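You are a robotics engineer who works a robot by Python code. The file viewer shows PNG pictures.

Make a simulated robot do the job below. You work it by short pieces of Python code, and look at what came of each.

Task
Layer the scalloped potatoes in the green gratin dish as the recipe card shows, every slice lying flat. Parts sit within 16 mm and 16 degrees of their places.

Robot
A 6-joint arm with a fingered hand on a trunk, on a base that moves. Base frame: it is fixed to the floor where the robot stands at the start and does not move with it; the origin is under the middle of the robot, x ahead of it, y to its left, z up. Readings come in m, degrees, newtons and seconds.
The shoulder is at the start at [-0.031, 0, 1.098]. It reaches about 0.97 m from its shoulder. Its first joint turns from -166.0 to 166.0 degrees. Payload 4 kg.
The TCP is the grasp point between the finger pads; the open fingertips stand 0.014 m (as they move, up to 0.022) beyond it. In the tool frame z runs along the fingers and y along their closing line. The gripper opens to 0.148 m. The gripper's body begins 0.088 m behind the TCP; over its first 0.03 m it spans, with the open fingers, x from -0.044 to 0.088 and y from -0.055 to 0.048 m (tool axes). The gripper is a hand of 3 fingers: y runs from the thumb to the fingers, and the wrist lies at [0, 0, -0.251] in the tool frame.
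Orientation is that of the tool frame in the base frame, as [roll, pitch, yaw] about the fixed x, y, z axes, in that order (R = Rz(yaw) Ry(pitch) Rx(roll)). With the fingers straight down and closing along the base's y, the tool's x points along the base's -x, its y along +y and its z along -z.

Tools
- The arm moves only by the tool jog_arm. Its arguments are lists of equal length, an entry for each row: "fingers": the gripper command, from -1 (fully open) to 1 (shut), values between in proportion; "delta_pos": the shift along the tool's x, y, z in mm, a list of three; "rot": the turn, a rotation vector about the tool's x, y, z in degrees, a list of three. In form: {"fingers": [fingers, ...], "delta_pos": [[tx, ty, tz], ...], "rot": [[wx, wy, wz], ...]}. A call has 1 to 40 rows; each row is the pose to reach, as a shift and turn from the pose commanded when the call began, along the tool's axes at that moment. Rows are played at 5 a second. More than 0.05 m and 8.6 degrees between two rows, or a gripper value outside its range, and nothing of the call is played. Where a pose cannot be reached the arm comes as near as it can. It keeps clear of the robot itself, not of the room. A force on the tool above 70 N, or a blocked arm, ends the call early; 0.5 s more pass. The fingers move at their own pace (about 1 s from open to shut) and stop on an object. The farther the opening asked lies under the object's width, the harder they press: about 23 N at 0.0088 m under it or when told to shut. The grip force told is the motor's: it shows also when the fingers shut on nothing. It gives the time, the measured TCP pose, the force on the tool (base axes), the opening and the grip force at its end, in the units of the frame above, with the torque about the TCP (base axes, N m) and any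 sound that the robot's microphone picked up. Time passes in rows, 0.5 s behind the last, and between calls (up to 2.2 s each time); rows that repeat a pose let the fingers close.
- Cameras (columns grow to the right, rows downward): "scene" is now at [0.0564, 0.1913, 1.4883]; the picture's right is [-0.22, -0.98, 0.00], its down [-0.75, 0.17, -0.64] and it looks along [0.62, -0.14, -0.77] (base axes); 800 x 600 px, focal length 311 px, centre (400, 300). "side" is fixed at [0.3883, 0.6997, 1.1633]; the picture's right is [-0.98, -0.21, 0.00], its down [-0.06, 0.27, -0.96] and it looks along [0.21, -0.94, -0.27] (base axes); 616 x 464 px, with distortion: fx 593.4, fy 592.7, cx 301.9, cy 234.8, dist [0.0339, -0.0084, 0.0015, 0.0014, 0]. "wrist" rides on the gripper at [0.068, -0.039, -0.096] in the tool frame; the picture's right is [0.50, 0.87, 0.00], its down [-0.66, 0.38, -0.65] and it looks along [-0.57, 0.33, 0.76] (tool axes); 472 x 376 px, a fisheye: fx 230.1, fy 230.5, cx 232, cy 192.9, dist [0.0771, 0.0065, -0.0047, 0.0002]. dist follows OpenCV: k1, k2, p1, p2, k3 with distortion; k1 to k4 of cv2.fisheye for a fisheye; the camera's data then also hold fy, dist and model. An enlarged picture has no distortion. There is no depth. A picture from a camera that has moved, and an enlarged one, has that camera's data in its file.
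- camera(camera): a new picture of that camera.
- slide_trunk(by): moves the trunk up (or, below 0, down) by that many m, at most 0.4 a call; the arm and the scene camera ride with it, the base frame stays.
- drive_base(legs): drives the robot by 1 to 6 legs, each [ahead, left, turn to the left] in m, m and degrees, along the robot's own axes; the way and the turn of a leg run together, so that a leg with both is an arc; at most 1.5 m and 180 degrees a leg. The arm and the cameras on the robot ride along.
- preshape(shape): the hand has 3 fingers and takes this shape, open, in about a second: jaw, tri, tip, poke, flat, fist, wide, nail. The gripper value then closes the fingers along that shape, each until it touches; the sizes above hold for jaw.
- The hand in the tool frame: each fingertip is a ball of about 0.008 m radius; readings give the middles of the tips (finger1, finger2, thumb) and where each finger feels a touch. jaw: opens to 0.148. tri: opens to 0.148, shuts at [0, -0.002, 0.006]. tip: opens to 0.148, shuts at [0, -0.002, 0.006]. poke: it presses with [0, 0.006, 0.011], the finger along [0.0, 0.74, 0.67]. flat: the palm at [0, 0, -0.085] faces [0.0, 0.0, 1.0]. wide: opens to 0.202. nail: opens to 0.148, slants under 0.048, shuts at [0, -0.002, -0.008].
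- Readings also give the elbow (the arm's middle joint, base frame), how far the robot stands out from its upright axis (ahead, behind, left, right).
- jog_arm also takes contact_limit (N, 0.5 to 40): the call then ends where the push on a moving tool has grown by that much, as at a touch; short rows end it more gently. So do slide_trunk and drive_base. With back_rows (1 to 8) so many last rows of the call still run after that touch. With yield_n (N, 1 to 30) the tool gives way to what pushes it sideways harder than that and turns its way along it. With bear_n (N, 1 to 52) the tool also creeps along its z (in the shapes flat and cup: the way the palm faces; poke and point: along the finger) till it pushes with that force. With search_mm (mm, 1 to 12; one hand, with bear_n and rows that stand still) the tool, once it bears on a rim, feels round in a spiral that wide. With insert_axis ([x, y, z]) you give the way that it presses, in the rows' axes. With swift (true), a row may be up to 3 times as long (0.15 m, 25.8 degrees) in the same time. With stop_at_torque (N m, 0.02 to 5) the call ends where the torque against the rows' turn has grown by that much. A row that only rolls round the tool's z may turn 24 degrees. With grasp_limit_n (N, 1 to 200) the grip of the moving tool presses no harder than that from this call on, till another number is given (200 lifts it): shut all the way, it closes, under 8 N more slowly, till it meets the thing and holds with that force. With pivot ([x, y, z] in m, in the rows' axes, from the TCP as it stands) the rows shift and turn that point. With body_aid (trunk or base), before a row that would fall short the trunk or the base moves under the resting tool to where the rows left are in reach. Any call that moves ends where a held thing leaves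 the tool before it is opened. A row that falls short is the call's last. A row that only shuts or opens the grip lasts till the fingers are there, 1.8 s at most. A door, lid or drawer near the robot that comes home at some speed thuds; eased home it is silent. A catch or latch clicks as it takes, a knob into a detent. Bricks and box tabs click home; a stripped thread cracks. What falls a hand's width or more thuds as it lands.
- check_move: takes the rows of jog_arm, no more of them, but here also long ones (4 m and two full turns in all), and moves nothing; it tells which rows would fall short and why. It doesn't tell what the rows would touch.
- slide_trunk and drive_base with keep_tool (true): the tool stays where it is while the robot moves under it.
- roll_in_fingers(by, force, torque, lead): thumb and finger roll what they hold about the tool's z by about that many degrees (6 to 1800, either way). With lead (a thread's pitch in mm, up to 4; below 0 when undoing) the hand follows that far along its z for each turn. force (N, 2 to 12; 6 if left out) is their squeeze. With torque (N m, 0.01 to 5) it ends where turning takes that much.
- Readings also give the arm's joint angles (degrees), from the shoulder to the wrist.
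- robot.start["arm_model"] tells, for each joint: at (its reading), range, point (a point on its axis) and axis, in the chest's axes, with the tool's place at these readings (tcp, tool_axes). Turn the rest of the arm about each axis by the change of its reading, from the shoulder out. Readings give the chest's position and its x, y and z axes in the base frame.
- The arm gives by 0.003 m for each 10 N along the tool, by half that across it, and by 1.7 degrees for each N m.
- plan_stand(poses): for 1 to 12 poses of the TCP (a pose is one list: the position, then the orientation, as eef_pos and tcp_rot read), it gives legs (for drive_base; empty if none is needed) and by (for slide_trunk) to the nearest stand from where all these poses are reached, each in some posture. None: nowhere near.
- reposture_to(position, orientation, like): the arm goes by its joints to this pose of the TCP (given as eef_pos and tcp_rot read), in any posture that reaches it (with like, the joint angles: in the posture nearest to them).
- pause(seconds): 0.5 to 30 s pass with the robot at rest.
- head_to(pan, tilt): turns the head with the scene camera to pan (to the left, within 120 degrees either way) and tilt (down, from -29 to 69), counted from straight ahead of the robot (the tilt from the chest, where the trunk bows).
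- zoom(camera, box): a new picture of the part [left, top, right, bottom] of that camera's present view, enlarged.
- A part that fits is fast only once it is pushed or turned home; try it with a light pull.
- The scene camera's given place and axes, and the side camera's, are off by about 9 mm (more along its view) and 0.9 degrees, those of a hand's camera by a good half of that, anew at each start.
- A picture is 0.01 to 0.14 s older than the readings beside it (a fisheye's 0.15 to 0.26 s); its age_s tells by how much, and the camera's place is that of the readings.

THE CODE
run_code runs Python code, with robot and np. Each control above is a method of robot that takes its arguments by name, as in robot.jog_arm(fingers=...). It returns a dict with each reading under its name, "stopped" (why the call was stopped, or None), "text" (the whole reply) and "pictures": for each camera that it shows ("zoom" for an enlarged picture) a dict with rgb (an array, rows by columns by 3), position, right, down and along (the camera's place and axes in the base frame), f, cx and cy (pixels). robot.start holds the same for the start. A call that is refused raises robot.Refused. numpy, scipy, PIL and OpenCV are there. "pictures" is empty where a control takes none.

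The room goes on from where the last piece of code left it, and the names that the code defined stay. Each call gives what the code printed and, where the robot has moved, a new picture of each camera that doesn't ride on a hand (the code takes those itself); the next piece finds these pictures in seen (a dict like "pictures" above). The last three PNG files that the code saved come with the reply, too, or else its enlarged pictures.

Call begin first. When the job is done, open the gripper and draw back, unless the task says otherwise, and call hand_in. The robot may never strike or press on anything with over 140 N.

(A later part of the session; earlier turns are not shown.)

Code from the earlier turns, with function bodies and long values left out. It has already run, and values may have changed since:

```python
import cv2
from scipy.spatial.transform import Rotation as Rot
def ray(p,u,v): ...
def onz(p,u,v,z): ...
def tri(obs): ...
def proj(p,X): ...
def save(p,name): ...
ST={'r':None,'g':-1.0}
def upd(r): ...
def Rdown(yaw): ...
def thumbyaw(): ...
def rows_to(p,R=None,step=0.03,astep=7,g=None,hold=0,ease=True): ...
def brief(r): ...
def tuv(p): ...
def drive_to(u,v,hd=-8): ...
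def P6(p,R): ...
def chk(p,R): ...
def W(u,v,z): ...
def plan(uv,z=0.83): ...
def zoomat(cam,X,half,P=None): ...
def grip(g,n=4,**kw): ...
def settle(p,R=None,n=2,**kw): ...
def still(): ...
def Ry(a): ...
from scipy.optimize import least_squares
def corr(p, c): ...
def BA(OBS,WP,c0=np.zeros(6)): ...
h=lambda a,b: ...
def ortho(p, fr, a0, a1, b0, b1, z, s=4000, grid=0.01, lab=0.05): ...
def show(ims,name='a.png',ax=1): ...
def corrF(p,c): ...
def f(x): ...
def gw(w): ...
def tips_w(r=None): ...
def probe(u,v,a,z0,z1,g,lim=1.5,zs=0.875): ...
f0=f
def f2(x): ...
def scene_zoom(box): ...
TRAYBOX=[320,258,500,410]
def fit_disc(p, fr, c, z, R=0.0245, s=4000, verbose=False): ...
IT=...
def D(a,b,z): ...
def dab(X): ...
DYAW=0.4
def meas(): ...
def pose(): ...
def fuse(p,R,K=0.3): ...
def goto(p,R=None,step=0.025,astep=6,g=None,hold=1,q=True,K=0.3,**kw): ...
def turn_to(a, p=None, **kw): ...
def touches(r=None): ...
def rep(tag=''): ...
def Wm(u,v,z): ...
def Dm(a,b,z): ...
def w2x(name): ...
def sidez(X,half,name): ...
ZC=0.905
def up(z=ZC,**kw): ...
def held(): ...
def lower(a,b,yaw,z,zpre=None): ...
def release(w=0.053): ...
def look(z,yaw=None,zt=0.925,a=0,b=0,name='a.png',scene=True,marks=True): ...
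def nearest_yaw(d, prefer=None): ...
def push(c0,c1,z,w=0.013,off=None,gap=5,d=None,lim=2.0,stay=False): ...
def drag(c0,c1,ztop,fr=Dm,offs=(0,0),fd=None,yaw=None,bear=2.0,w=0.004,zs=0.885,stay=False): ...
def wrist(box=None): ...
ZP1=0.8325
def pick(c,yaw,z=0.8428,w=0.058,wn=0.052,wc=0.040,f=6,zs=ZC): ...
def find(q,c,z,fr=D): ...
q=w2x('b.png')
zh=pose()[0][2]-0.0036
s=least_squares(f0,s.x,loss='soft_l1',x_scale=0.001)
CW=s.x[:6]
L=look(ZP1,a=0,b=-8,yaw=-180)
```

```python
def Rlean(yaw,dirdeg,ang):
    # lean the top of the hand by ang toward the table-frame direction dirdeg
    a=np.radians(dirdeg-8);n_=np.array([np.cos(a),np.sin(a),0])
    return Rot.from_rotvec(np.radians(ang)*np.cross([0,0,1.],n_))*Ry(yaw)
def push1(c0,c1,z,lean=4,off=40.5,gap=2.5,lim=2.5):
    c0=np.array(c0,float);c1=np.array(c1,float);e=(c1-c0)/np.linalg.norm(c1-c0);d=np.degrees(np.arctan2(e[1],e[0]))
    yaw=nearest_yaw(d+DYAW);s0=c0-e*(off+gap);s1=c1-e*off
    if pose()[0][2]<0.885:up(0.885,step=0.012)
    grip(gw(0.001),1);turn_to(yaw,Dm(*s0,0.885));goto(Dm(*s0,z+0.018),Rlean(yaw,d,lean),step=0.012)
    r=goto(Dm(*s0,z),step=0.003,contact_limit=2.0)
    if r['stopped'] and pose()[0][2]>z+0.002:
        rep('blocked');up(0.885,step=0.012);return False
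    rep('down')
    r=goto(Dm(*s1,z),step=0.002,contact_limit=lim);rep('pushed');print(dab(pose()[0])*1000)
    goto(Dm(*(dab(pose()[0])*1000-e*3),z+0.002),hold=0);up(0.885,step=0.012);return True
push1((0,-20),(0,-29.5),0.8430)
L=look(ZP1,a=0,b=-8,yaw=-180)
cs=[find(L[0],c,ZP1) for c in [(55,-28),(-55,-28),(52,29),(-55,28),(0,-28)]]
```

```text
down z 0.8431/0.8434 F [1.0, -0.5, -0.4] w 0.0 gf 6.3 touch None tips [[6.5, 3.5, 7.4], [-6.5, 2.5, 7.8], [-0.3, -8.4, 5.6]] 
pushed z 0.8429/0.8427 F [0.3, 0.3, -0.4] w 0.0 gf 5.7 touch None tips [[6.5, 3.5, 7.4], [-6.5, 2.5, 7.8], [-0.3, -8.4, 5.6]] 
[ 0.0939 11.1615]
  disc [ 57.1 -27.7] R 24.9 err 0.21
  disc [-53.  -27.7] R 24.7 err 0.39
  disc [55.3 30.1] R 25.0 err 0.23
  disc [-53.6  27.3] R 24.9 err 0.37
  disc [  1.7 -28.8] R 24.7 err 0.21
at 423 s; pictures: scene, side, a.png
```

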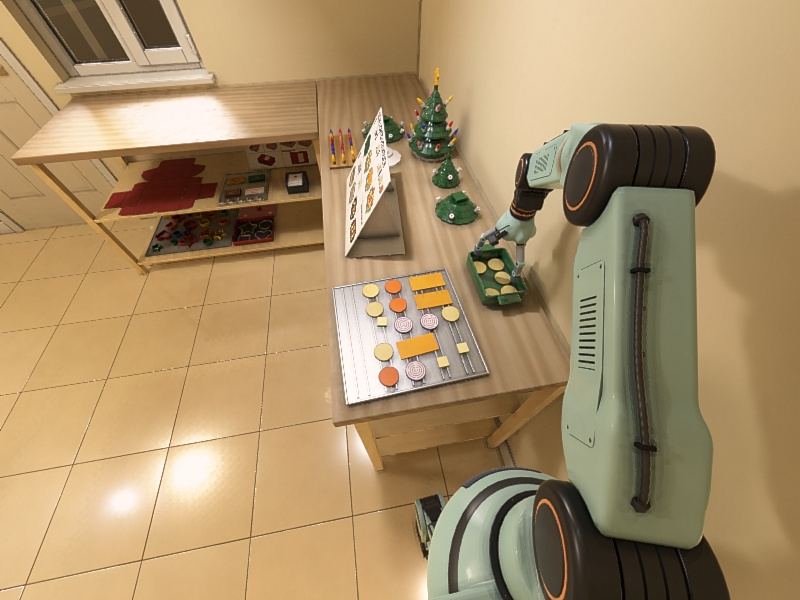

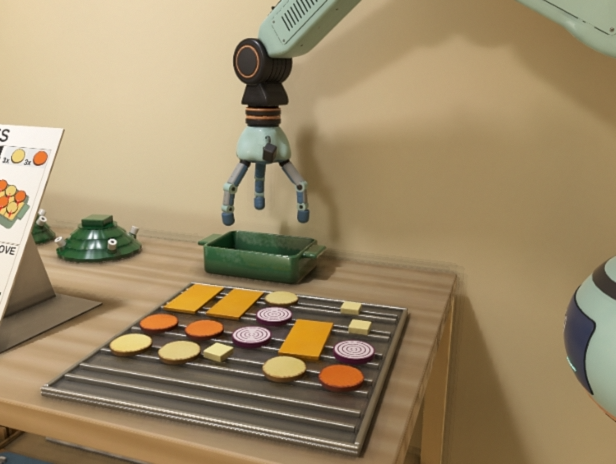

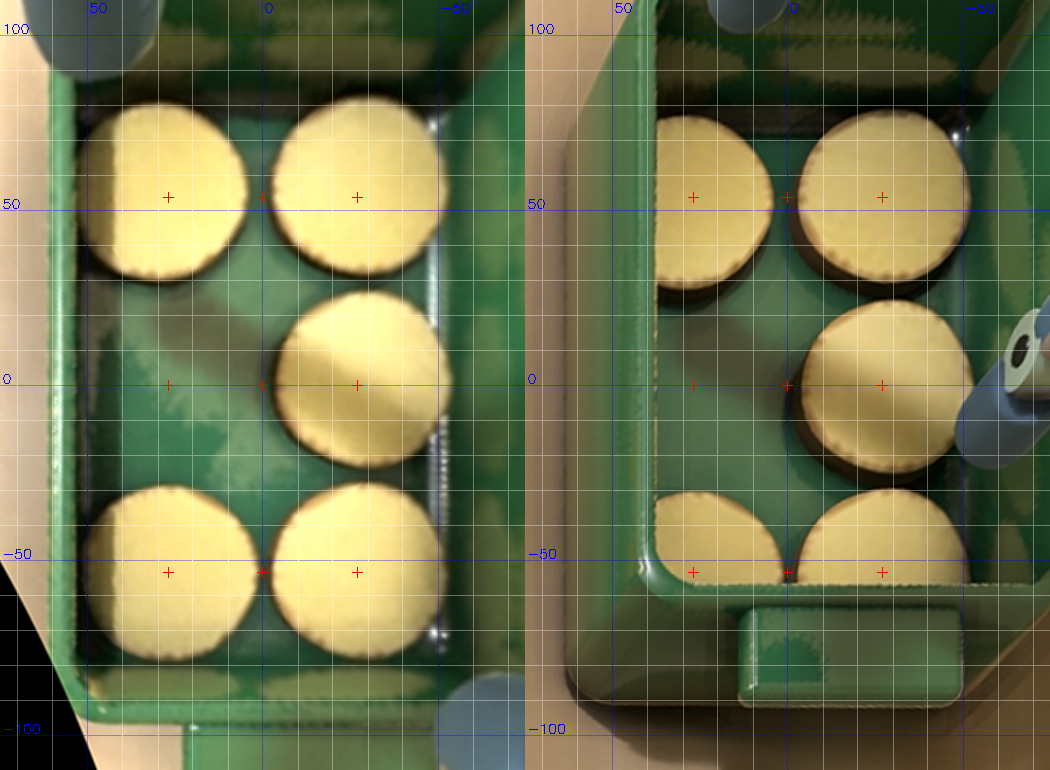

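```python
pick(IT['P6']+[0,2.2],-237,w=0.0555)
up(step=0.02);turn_to(-210,Dm(0,24.5,ZC))
RL=Rlean(-210,-90,10)
goto(Dm(0.5,24,0.875),RL,step=0.012)
goto(Dm(0.5,24,0.8555),step=0.004,contact_limit=2.5);rep('low');still()
def held_centre():
    p,R=pose();t=np.array(ST['r']['fingertips']);return p+R.apply([t[:,0].mean(),t[:,1].mean(),0.0072])
print('held centre',dab(held_centre())*1000,held_centre()[2])
q=w2x('b.png')
for c in [(55,-28),(-55,-28),(54,29),(-55,28),(0,-28)]:find(q,c,ZP1)
im=ortho(q,D,-0.11,0.11,-0.075,0.075,ZP1,3500);c=dab(held_centre())*1000
cv2.circle(im,(int((75-c[1])*3.5),int((110-c[0])*3.5)),int(25*3.5),(255,0,0),1);show(im)
```

```text
shut z 0.8427/0.8421 F [0.4, 0.0, 0.8] w 0.0459 gf 5.6 touch [[20.9, 14.2, 5.8], [-21.5, 12.6, 6.4], [0.1, -23.4, 6.7]] tips [[27.4, 16.1, 5.3], [-27.2, 15.1, 6.2], [0.3, -29.0, 6.2]] 
lift z 0.8505/0.8501 F [-0.5, -0.3, 0.4] w 0.0457 gf 6.2 touch [[21.8, 14.3, 6.0], [-21.3, 13.8, 4.4], [-0.1, -23.0, 6.3]] tips [[25.9, 14.8, 5.8], [-25.8, 15.9, 4.5], [0.3, -29.0, 6.2]] 
low z 0.8556/0.8558 F [0.0, -0.4, -1.1] w 0.0451 gf 5.8 touch [[21.0, 14.3, 6.4], [-22.6, 13.9, 5.9], [-0.6, -23.1, 6.6]] tips [[27.6, 15.9, 5.6], [-27.2, 15.9, 5.8], [0.3, -29.0, 6.2]] 
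held centre [ 1.3661 24.4295] 0.8483784607001355
  disc [ 54.1 -29.1] R 24.7 err 0.38
  disc [-55.5 -28.9] R 24.6 err 0.41
  disc [48.9 26.4] R 23.6 err 0.55
  disc [-59.8  21.4] R 24.3 err 0.71
  disc [ -1.  -32.6] R 24.7 err 0.53
at 443 s; pictures: scene, side, b.png, a.png
```

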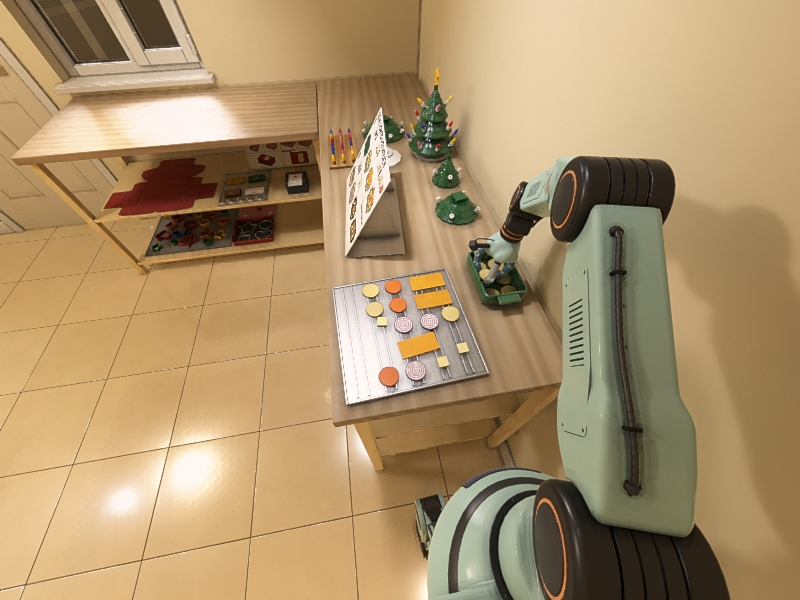

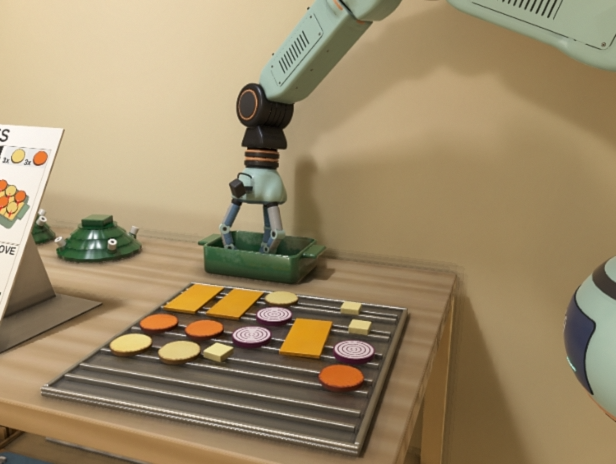

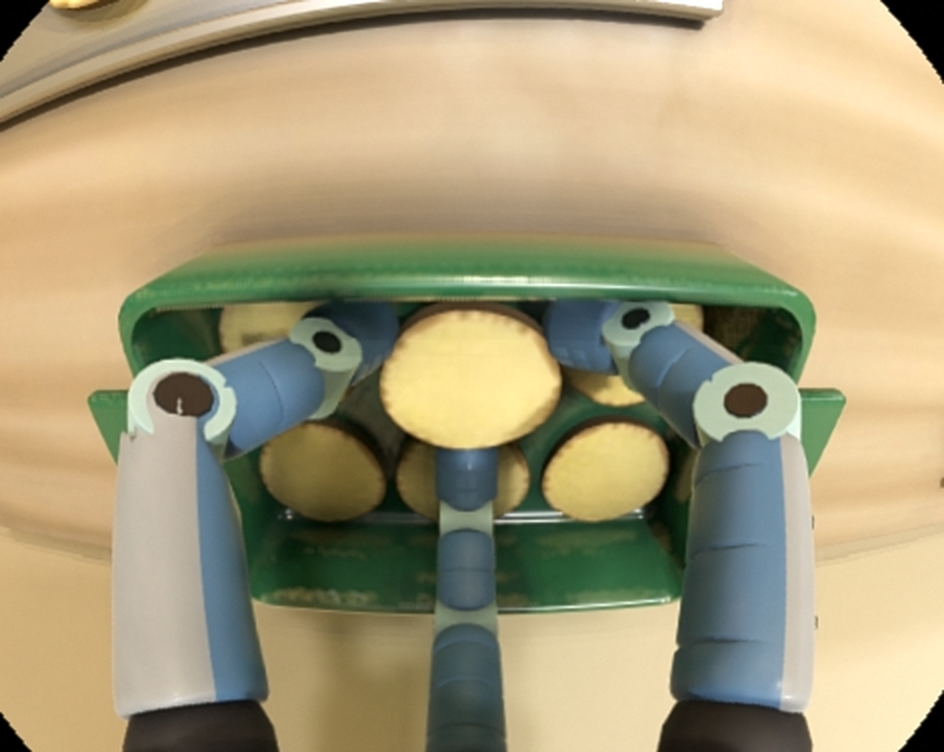

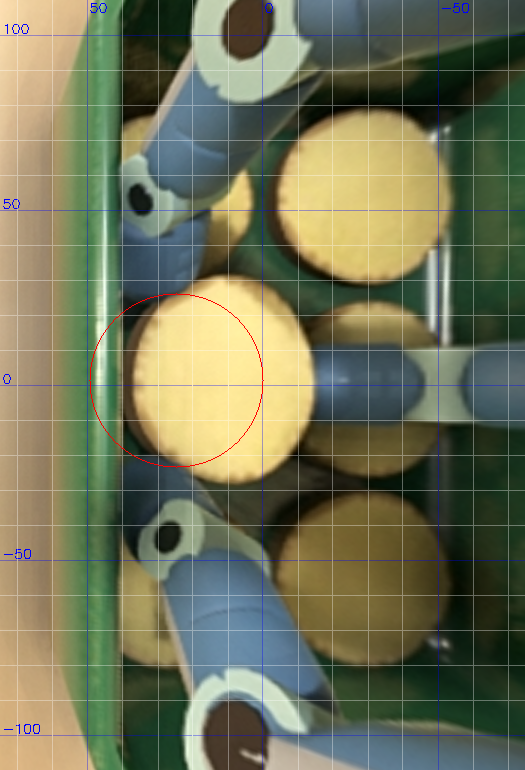

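```python
goto(Dm(-1.8,23.8,0.8548),step=0.002,contact_limit=2.5)
release(0.052)
goto(Dm(-1,18,0.885),step=0.012)
L=look(ZP1,a=0,b=-8,yaw=-180)
cs=[find(L[0],c,ZP1) for c in [(55,-28),(-55,-28),(52,29),(-55,28),(0,-28),(0,25)]]
```

```text
open z 0.8544/0.8539 F [-0.7, 0.2, 0.7] w 0.0522 gf 0.1 touch [[50.8, 20.8, -9.5], [-31.3, 15.5, 14.3], None] tips [[28.6, 17.2, 5.7], [-29.7, 17.9, 5.0], [0.8, -32.5, 5.8]] 
  disc [ 53.8 -28.1] R 24.8 err 0.28
  disc [-56.1 -27.8] R 24.8 err 0.26
  disc [52.1 29.9] R 24.9 err 0.23
  disc [-56.6  27.3] R 24.8 err 0.33
  disc [ -1.6 -30.7] R 24.6 err 0.30
  disc [ 1.4 25.6] R 24.8 err 0.33
at 450 s; pictures: scene, side, a.png
```

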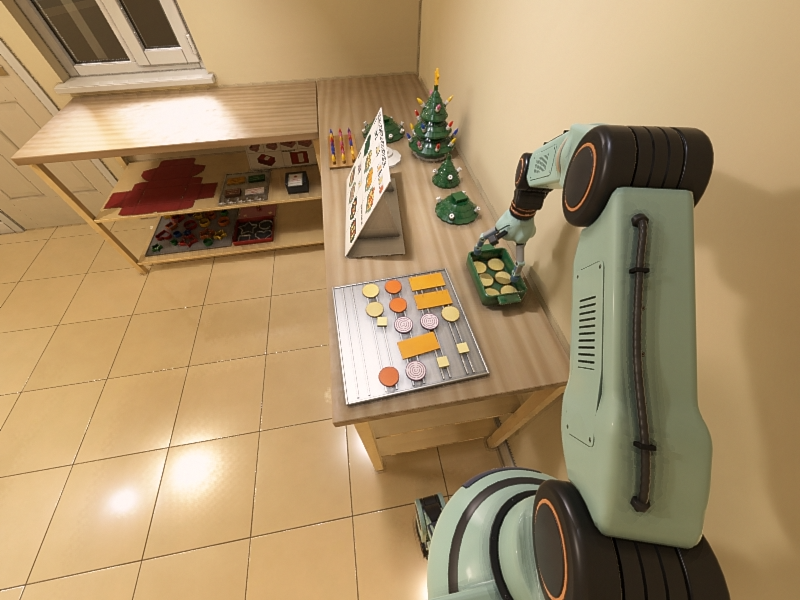

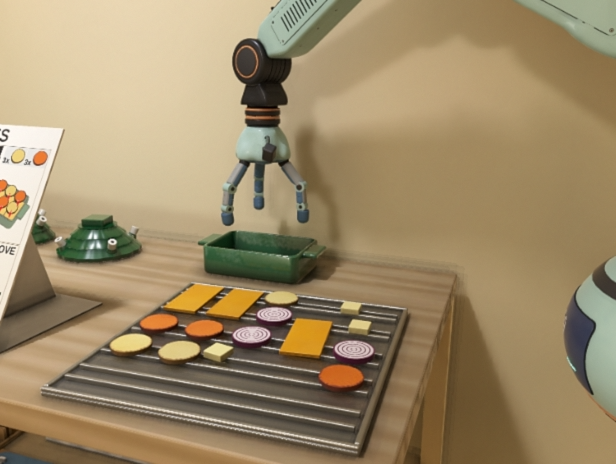

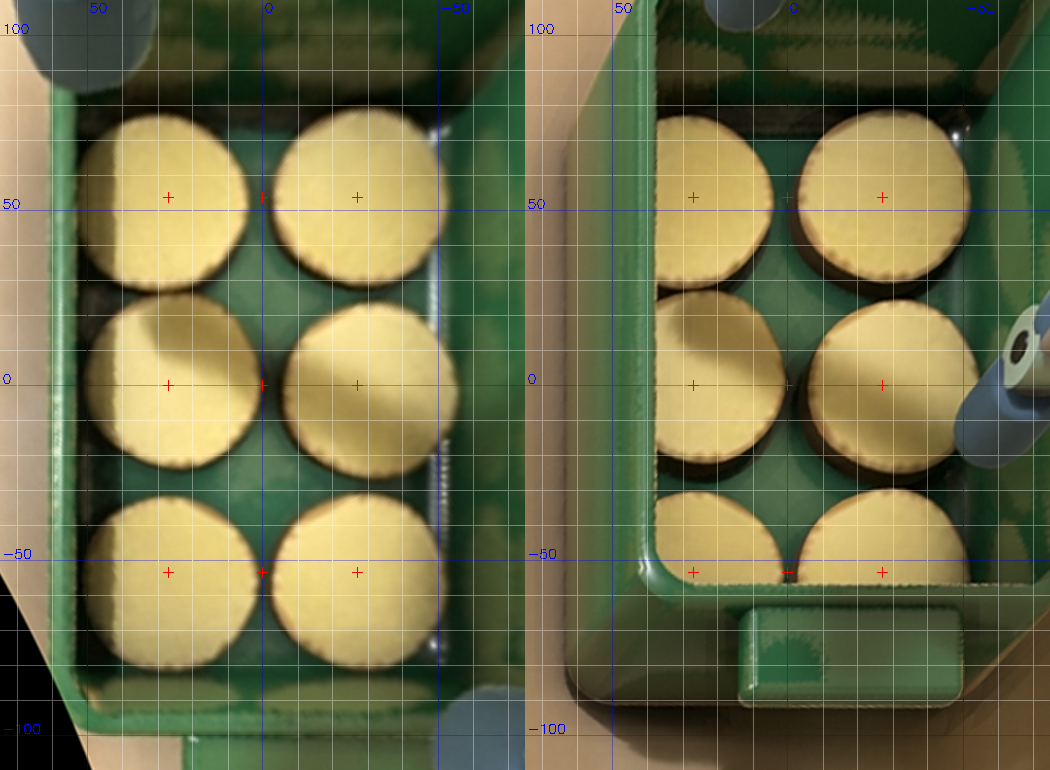

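```python
zw=wrist([100,20,380,243]);save(zw,'a.png')
z=robot.zoom(camera='scene',box=[465,245,530,305])['pictures']['zoom'];save(z,'b.png')
ZT3=scene_zoom(TRAYBOX)
show(ortho(ZT3,W,0.04,0.42,-0.37,-0.07,0.8335,3000),'c.png')
```

```text
at 450 s; pictures: a.png, b.png, c.png
```

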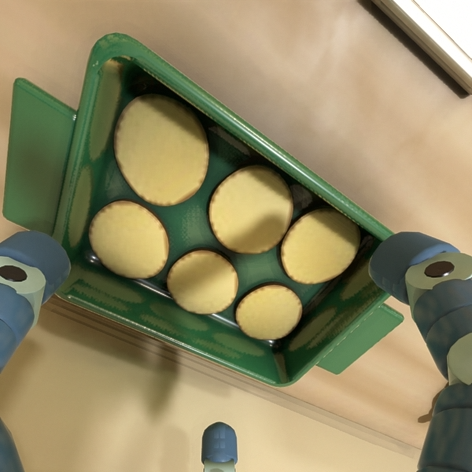

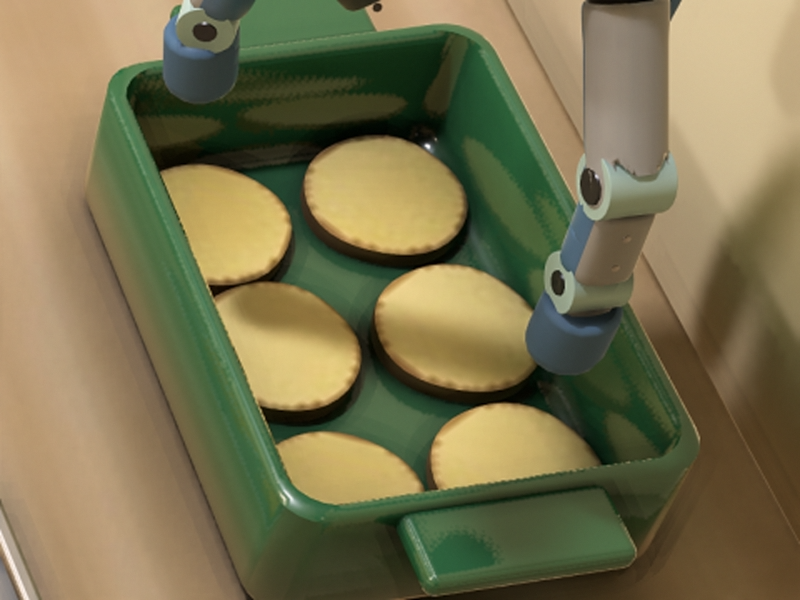

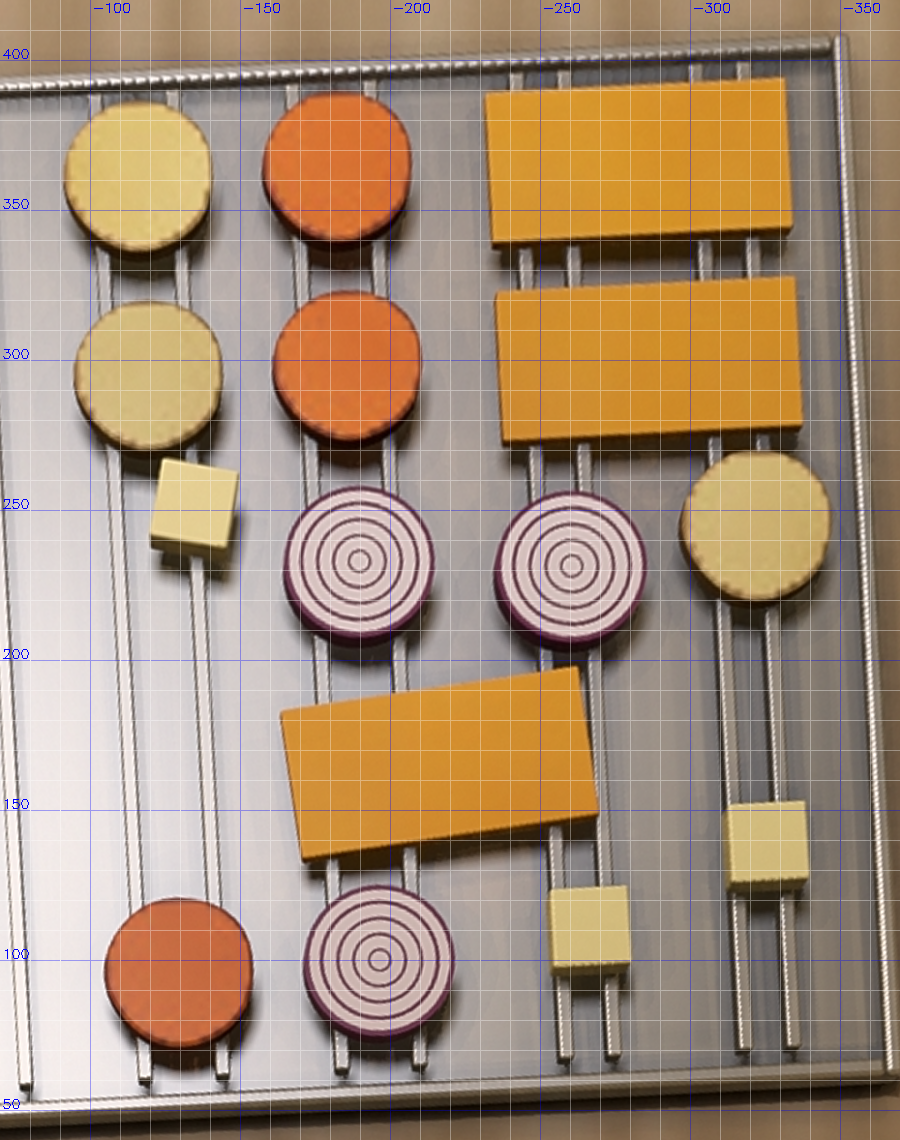

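```python
def fit_rect(p,fr,c,ang,z,la=0.05,lb=0.10,rng=0.005):
    # c centre (m), ang (deg) = direction of the short axis in the frame; returns centre mm, angle, sizes
    x=np.array([c[0],c[1],np.radians(ang),la,lb]);o=fr(0,0,z);ea=fr(1,0,z)-o;eb=fr(0,1,z)-o
    for it in range(3):
        e1=np.array([np.cos(x[2]),np.sin(x[2])]);e2=np.array([-e1[1],e1[0]]);rs=np.arange(-rng/(1+it),rng/(1+it),0.0002);P=[];S=[]
        for k,(nn,tt,hn,ht) in enumerate([(e1,e2,x[3]/2,x[4]/2),(-e1,e2,x[3]/2,x[4]/2),(e2,e1,x[4]/2,x[3]/2),(-e2,e1,x[4]/2,x[3]/2)]):
            ts=np.linspace(-0.85,0.85,24)*ht
            Q=x[:2]+ts[:,None,None]*tt+(hn+rs)[None,:,None]*nn
            uv=proj(p,(o+Q[...,:1]*ea+Q[...,1:]*eb).reshape(-1,3)).reshape(len(ts),len(rs),2).astype(np.float32)
            im=cv2.remap(p['rgb'].astype(np.float32),uv[...,0],uv[...,1],cv2.INTER_LINEAR)
            j=np.linalg.norm(im[:,4:]-im[:,:-4],axis=2).argmax(1)+2;P.append(Q[np.arange(len(ts)),j]);S+=[k]*len(ts)
        P=np.concatenate(P);S=np.array(S)
        def res(y):
            e1=np.array([np.cos(y[2]),np.sin(y[2])]);e2=np.array([-e1[1],e1[0]]);d1=(P-y[:2])@e1;d2=(P-y[:2])@e2
            return np.concatenate([np.choose(S,[d1-y[3]/2,-d1-y[3]/2,d2-y[4]/2,-d2-y[4]/2]),[(y[3]-la)*0.5,(y[4]-lb)*0.5]])
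        sol=least_squares(res,x,loss='cauchy',f_scale=0.0005,x_scale=[1e-3,1e-3,0.02,1e-3,1e-3]);x=sol.x
    print('  rect',(x[:2]*1000).round(1),'ang %.1f'%np.degrees(x[2]),(x[3:]*1000).round(1),'err %.2f'%(np.median(abs(sol.fun))*1000))
    return x[:2]*1000,np.degrees(x[2])
ZCH=0.8385
CH={}
for k,c,a in [('C1',(164,-215),8.5),('C2',(297,-285),3),('C3',(362,-282),3)]:CH[k]=fit_rect(ZT3,W,np.array(c)/1000,a,ZCH)
def unit(d):return np.array([np.cos(np.radians(d)),np.sin(np.radians(d))])
def slide(s0,s1,d,z,w=0.012,fr=Wm,lim=2.5,zs=0.885,seek=False):
    # two front fingers push in direction d; s0,s1 are TCP places
    yaw=nearest_yaw(d+180)
    if pose()[0][2]<zs:up(zs,step=0.012)
    turn_to(yaw,fr(*s0,max(zs,min(pose()[0][2],ZC))),g=gw(w));goto(fr(*s0,z+0.012),step=0.012)
    r=goto(fr(*s0,z-(0.003 if seek else 0)),step=0.002,contact_limit=2.0);rep('down')
    if r['stopped'] and pose()[0][2]>z+0.0025:
        up(zs,step=0.012);print('blocked');return False
    if r['stopped']:z=pose()[0][2]+0.0006;up(z,hold=0)
    r=goto(fr(*s1,z),step=0.003,contact_limit=lim);rep('pushed')
    e=fr(*unit(d),0)-fr(0,0,0)
    goto(pose()[0]-3*e+[0,0,0.002],hold=0);up(zs,step=0.012);return True
c,a=CH['C1'];e=unit(a+90)
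slide(c-e*(50+7+9+4),c-e*(50+7+8)+e*26,a+90,0.8488)
goto(W(0.3,-0.44,0.93));ZT3=scene_zoom(TRAYBOX)
CH['C1']=fit_rect(ZT3,W,(c+e*26)/1000,a,ZCH)
show(ortho(ZT3,W,0.04,0.42,-0.37,-0.07,0.8335,3000),'c.png')
```

```text
rect [ 163.6 -216.2] ang 8.4 [ 49.2 101.6] err 0.14
  rect [ 297.3 -284.9] ang 3.2 [49.4 99.2] err 0.16
  rect [ 363.  -281.6] ang 2.8 [49.4 99.1] err 0.14
down z 0.8486/0.8482 F [0.5, 0.0, -0.1] w 0.0127 gf 0.0 touch None tips [[12.0, 6.9, 5.8], [-12.0, 7.1, 6.0], [0.0, -13.6, 6.0]] 
pushed z 0.8491/0.8497 F [0.4, -0.5, 0.8] w 0.0126 gf 0.1 touch None tips [[12.0, 6.9, 5.8], [-12.0, 7.1, 6.0], [0.0, -13.6, 6.0]] 
  rect [ 159.5 -190.8] ang 8.3 [ 49.2 102.6] err 0.12
at 465 s; pictures: scene, side, c.png
```

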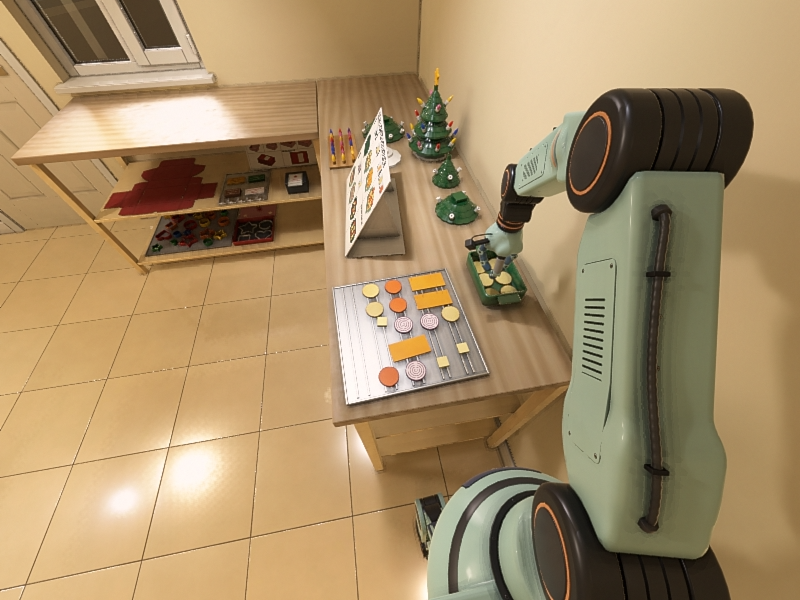

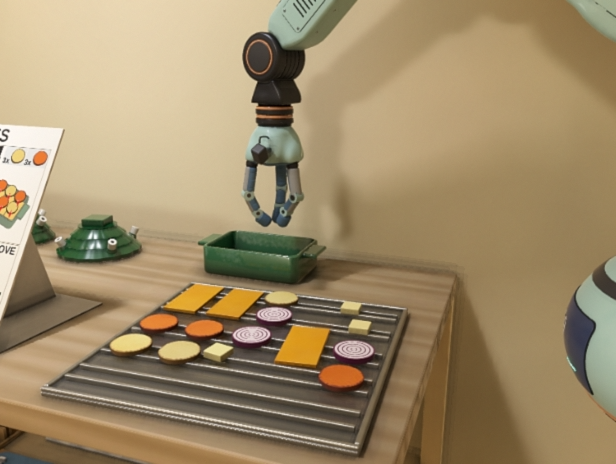

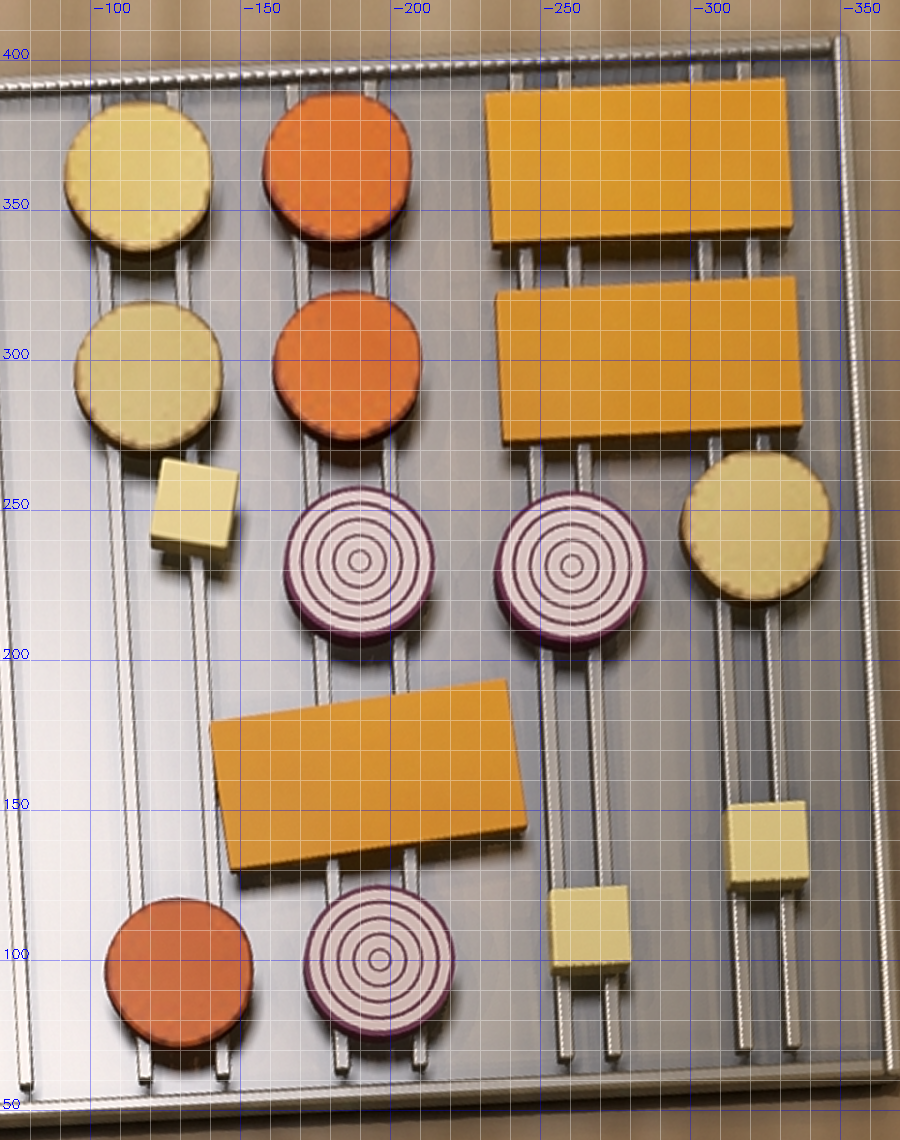

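```python
c,a=CH['C1'];c=c+[0.2,-1.0];e=unit(a);t=c-12.5*e
turn_to(a-240,Wm(*t,ZC),g=gw(0.076));goto(Wm(*t,0.862),step=0.015)
goto(Wm(*t,0.8480),step=0.003,contact_limit=2.5);rep('down')
still();w2x('a.png')
grip(gw(0.055),6,grasp_limit_n=6);rep('shut')
goto(pose()[0]+[0,0,0.005],step=0.0025);rep('lift')
upd(robot.pause(seconds=4));rep('wait')
w2x('b.png');sidez(Wm(*c,0.85),70,'c.png')
```

```text
down z 0.8478/0.8473 F [0.6, 0.7, 0.0] w 0.0759 gf 0.1 touch None tips [[40.3, 24.1, 6.7], [-40.1, 23.5, 5.6], [-0.2, -46.1, 7.1]] 
shut z 0.8478/0.8492 F [-0.9, 0.5, 4.9] w 0.0569 gf 2.2 touch [[31.4, 18.4, 12.6], [-26.5, 18.3, 14.5], [3.6, -35.6, 13.3]] tips [[31.8, 18.0, 4.8], [-29.9, 15.4, 5.1], [-1.1, -35.9, 4.9]] 
lift z 0.8530/0.8536 F [0.5, -0.2, -0.6] w 0.0559 gf 2.3 touch [[29.7, 22.1, 15.1], [-27.2, 18.6, 13.6], [5.1, -36.5, 14.1]] tips [[32.3, 17.5, 6.8], [-29.4, 16.2, 5.7], [-1.1, -35.9, 4.9]] 
wait z 0.8530/0.8532 F [0.3, 0.4, 0.5] w 0.0544 gf 0.0 touch None tips [[31.3, 17.9, 5.8], [-30.8, 18.8, 6.1], [-0.4, -35.3, 6.3]]
at 480 s; pictures: scene, side, a.png, b.png, c.png
```

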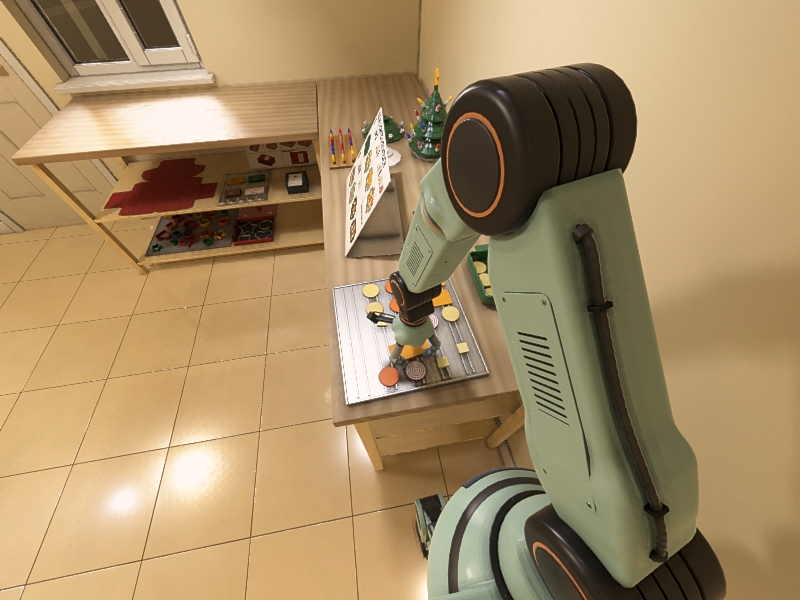

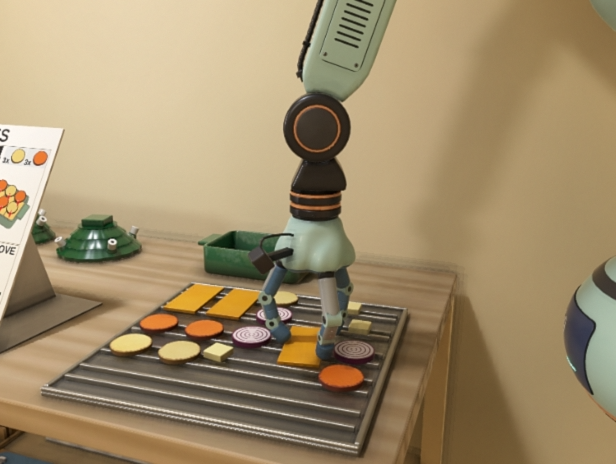

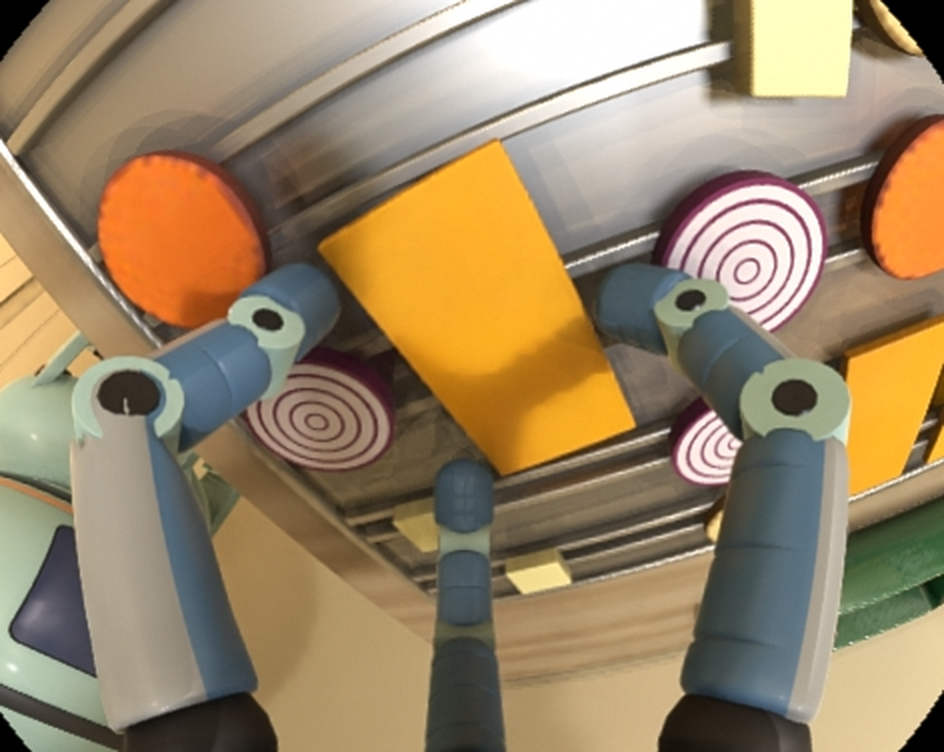

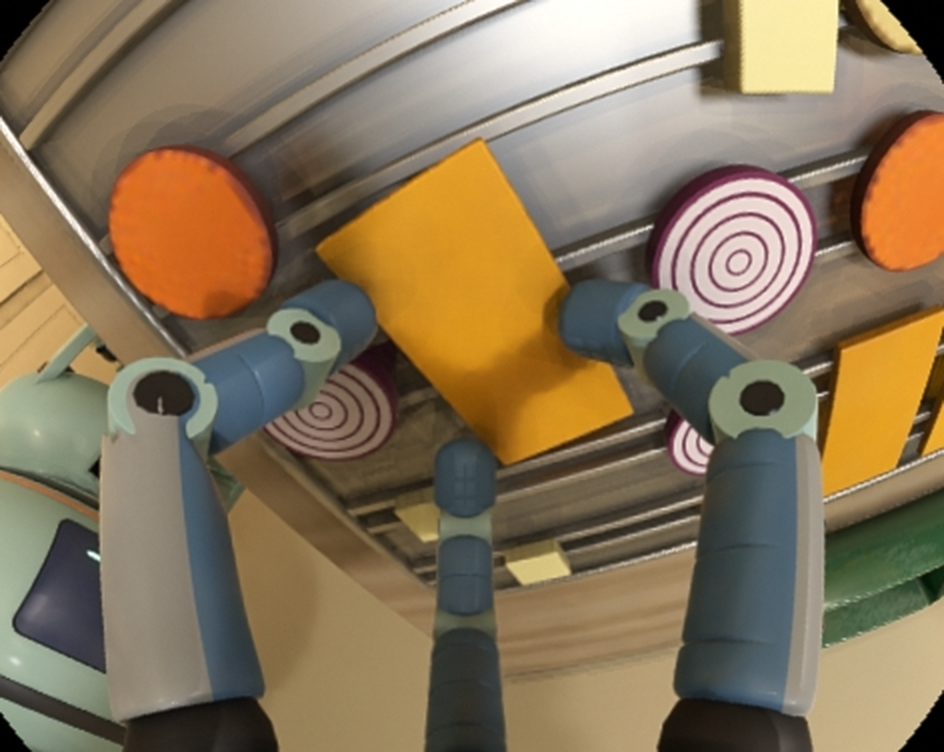

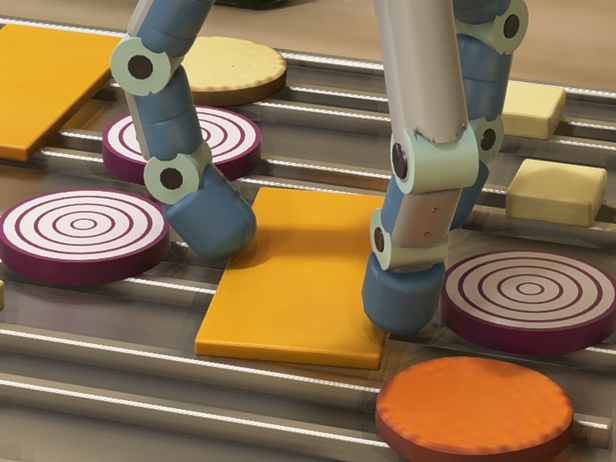

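```python
up(0.868,step=0.008);grip(gw(0.076),2);still()
q=corr(wrist(),CW);ZCH=0.8372
c,a=fit_rect(q,W,c/1000,a,ZCH);e=unit(a);t=c-12.5*e;print(t+46*e)
goto(Wm(*t,0.856),Ry(a-240),step=0.012)
goto(Wm(*t,0.8408),step=0.002,contact_limit=2.5);rep('down')
still();w2x('a.png')
```

```text
t 480.4 pos [0.5148, 0.0392, 0.8532] rot [-179.9, -0.1, 30.3] F [0.0, -0.5, 0.7] w 0.0543 gf 0.0 stop stopped in row 2: the held thing left the tool; the commanded pose is now the measured one
  rect [ 157.4 -192.3] ang 10.9 [ 50.7 101.4] err 0.12
[ 190.2466 -185.9152]
down z 0.8410/0.8415 F [-0.4, -0.4, 0.9] w 0.0756 gf 0.1 touch [[43.7, 17.4, 7.1], [-40.3, 24.4, 15.1], None] tips [[38.8, 23.2, 5.6], [-39.0, 22.8, 5.3], [0.4, -46.3, 5.7]]
at 485 s; pictures: scene, side, a.png
```

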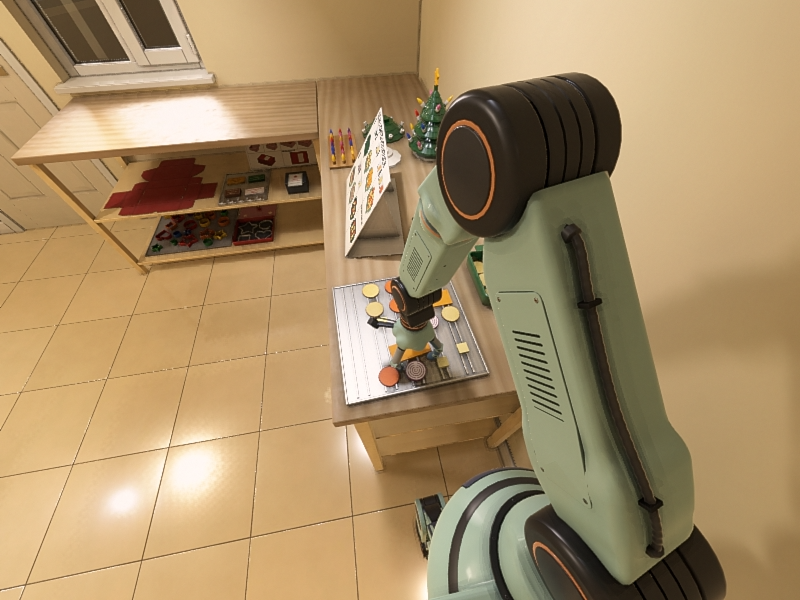

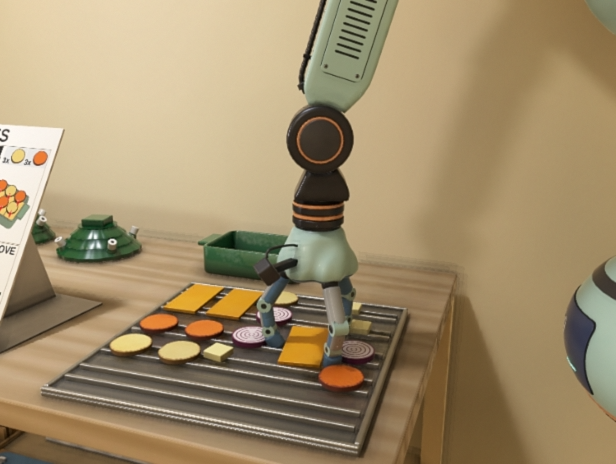

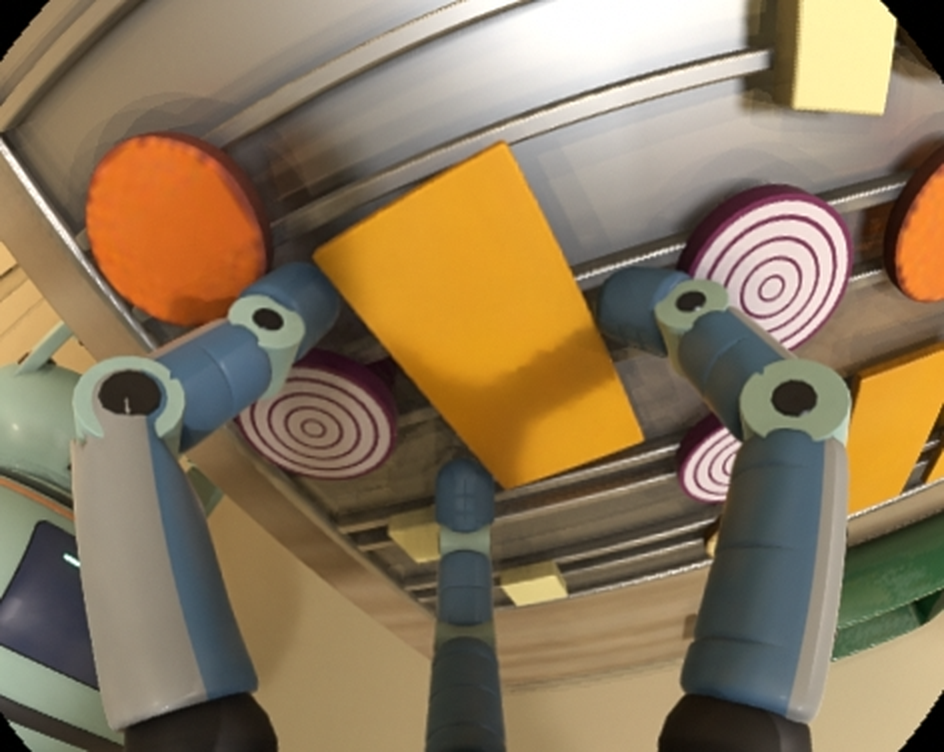

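```python
grip(gw(0.060),6,grasp_limit_n=5);rep('shut')
goto(pose()[0]+[0,0,0.006],step=0.003);rep('lift')
upd(robot.pause(seconds=4));rep('wait')
q=w2x('b.png');sidez(Wm(*c,0.85),70,'c.png')
zc=pose()[0][2]-0.004
ch,ah=fit_rect(q,W,c/1000,a,zc);print('offset in hand',ch-tuv(pose()[0])*1000, 'yaw',thumbyaw()+8)
```

```text
shut z 0.8410/0.8414 F [-1.3, -0.2, 0.2] w 0.0629 gf 4.4 touch [[30.9, 19.4, 7.0], [-28.9, 21.7, 6.3], [5.0, -34.8, 6.2]] tips [[36.0, 22.2, 6.5], [-31.4, 18.1, 5.6], [0.0, -38.1, 5.8]] 
lift z 0.8471/0.8474 F [1.0, 0.4, 0.2] w 0.0637 gf 5.4 touch [[32.5, 18.0, 6.0], [-28.3, 21.2, 3.8], [5.0, -35.0, 6.0]] tips [[37.6, 21.5, 5.7], [-31.9, 19.3, 4.4], [0.0, -38.1, 5.8]] 
wait z 0.8471/0.8473 F [0.9, -0.6, -0.9] w 0.0636 gf 5.6 touch [[32.2, 18.6, 6.0], [-27.6, 21.5, 4.9], [4.5, -35.4, 6.2]] tips [[37.6, 21.5, 5.7], [-32.3, 20.2, 5.1], [0.0, -38.1, 5.8]] 
  rect [ 156.1 -194.3] ang 10.5 [ 50.7 102.2] err 0.12
offset in hand [11.39    0.6584] yaw 130.88477254108392
at 492 s; pictures: scene, side, b.png, c.png
```

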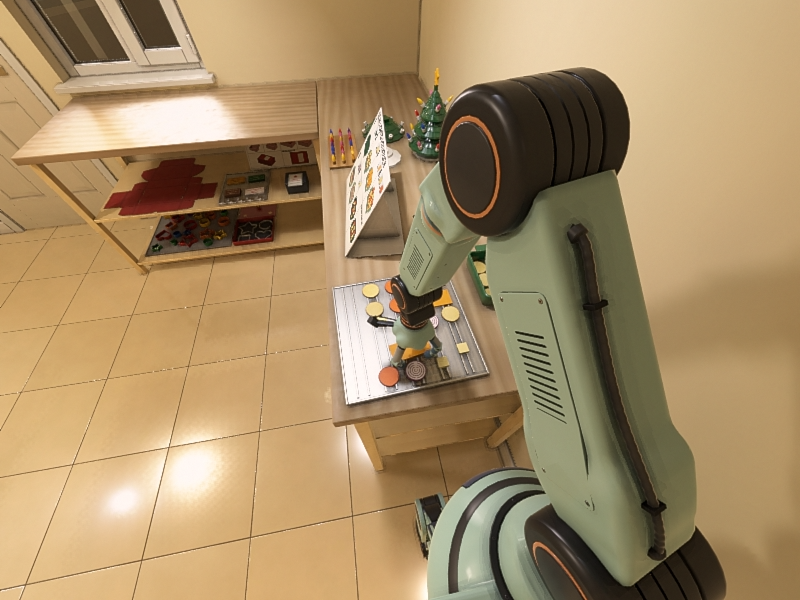

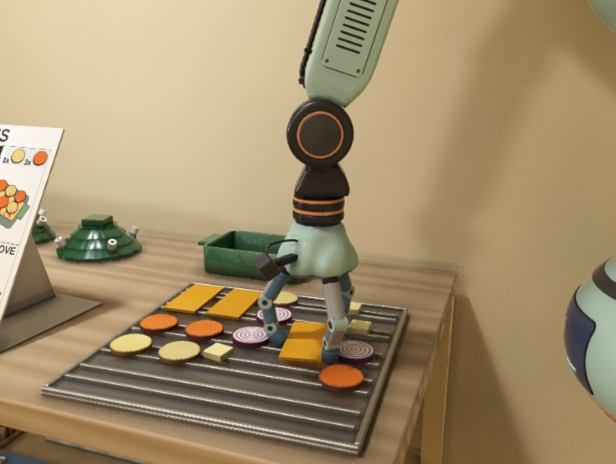

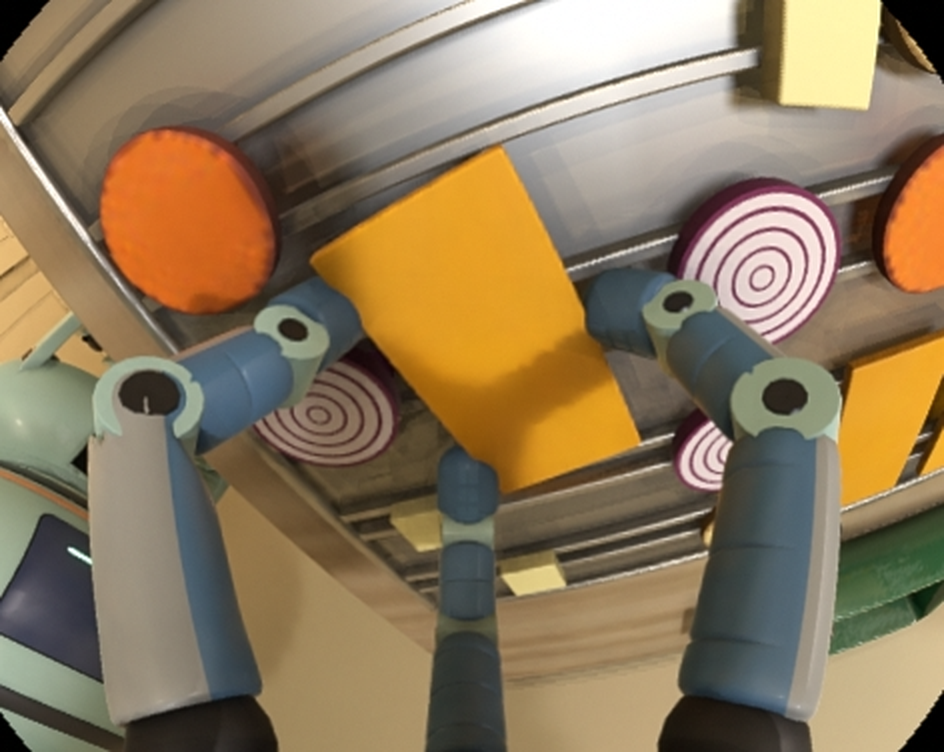

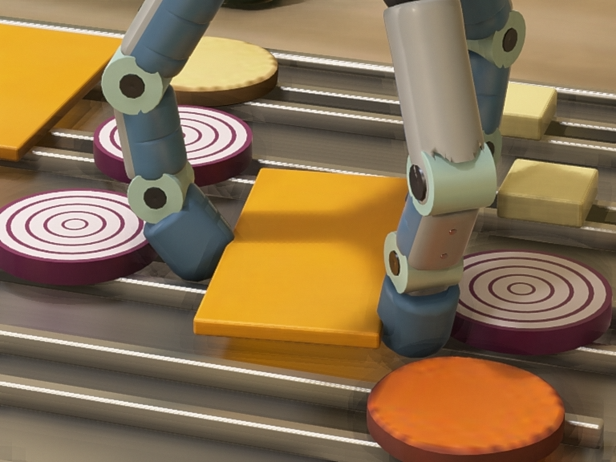

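```python
up(step=0.015);rep('up');assert held()
turn_to(-240+DYAW+0.3,Dm(-42,0,ZC),step=0.02);assert held()
goto(Dm(-42,0,0.885),step=0.012);still();q=corr(wrist(),CW)
fit_rect(q,D,(-0.030,0),0,pose()[0][2]-0.003)
for c_ in [(55,-28),(52,29),(0,-30),(0,25)]:find(q,c_,ZP1)
goto(Dm(-42,0,0.853),step=0.003,contact_limit=2.5);rep('low');still()
q=w2x('b.png');fit_rect(q,D,(-0.030,0),0,pose()[0][2]-0.003)
show([ortho(q,D,-0.11,0.11,-0.075,0.075,z,3500) for z in (0.8675,pose()[0][2]-0.003)])
```

```text
up z 0.9048/0.9042 F [0.3, 0.0, -0.8] w 0.0636 gf 4.9 touch [[31.7, 18.1, 6.3], [-27.8, 22.2, 4.9], [5.4, -34.4, 5.3]] tips [[37.6, 21.5, 5.7], [-32.3, 20.2, 5.1], [0.0, -38.1, 5.8]] 
  rect [-31.6  -1.4] ang -0.3 [ 50.5 101.8] err 0.14
  disc [ 53.9 -29.6] R 24.6 err 0.30
  disc [52.5 27.8] R 25.0 err 0.27
  disc [ -0.4 -31.8] R 23.8 err 0.48
  disc [ 2.2 24. ] R 24.6 err 0.44
low z 0.8530/0.8529 F [0.4, 0.3, 0.3] w 0.0632 gf 4.9 touch [[32.0, 18.0, 5.7], [-28.0, 21.3, 5.2], [5.5, -35.0, 5.8]] tips [[37.6, 21.5, 5.7], [-32.4, 19.3, 4.5], [0.0, -38.1, 5.8]] 
  rect [-30.8  -1. ] ang -0.2 [50.  97.4] err 0.13
at 503 s; pictures: scene, side, b.png, a.png
```

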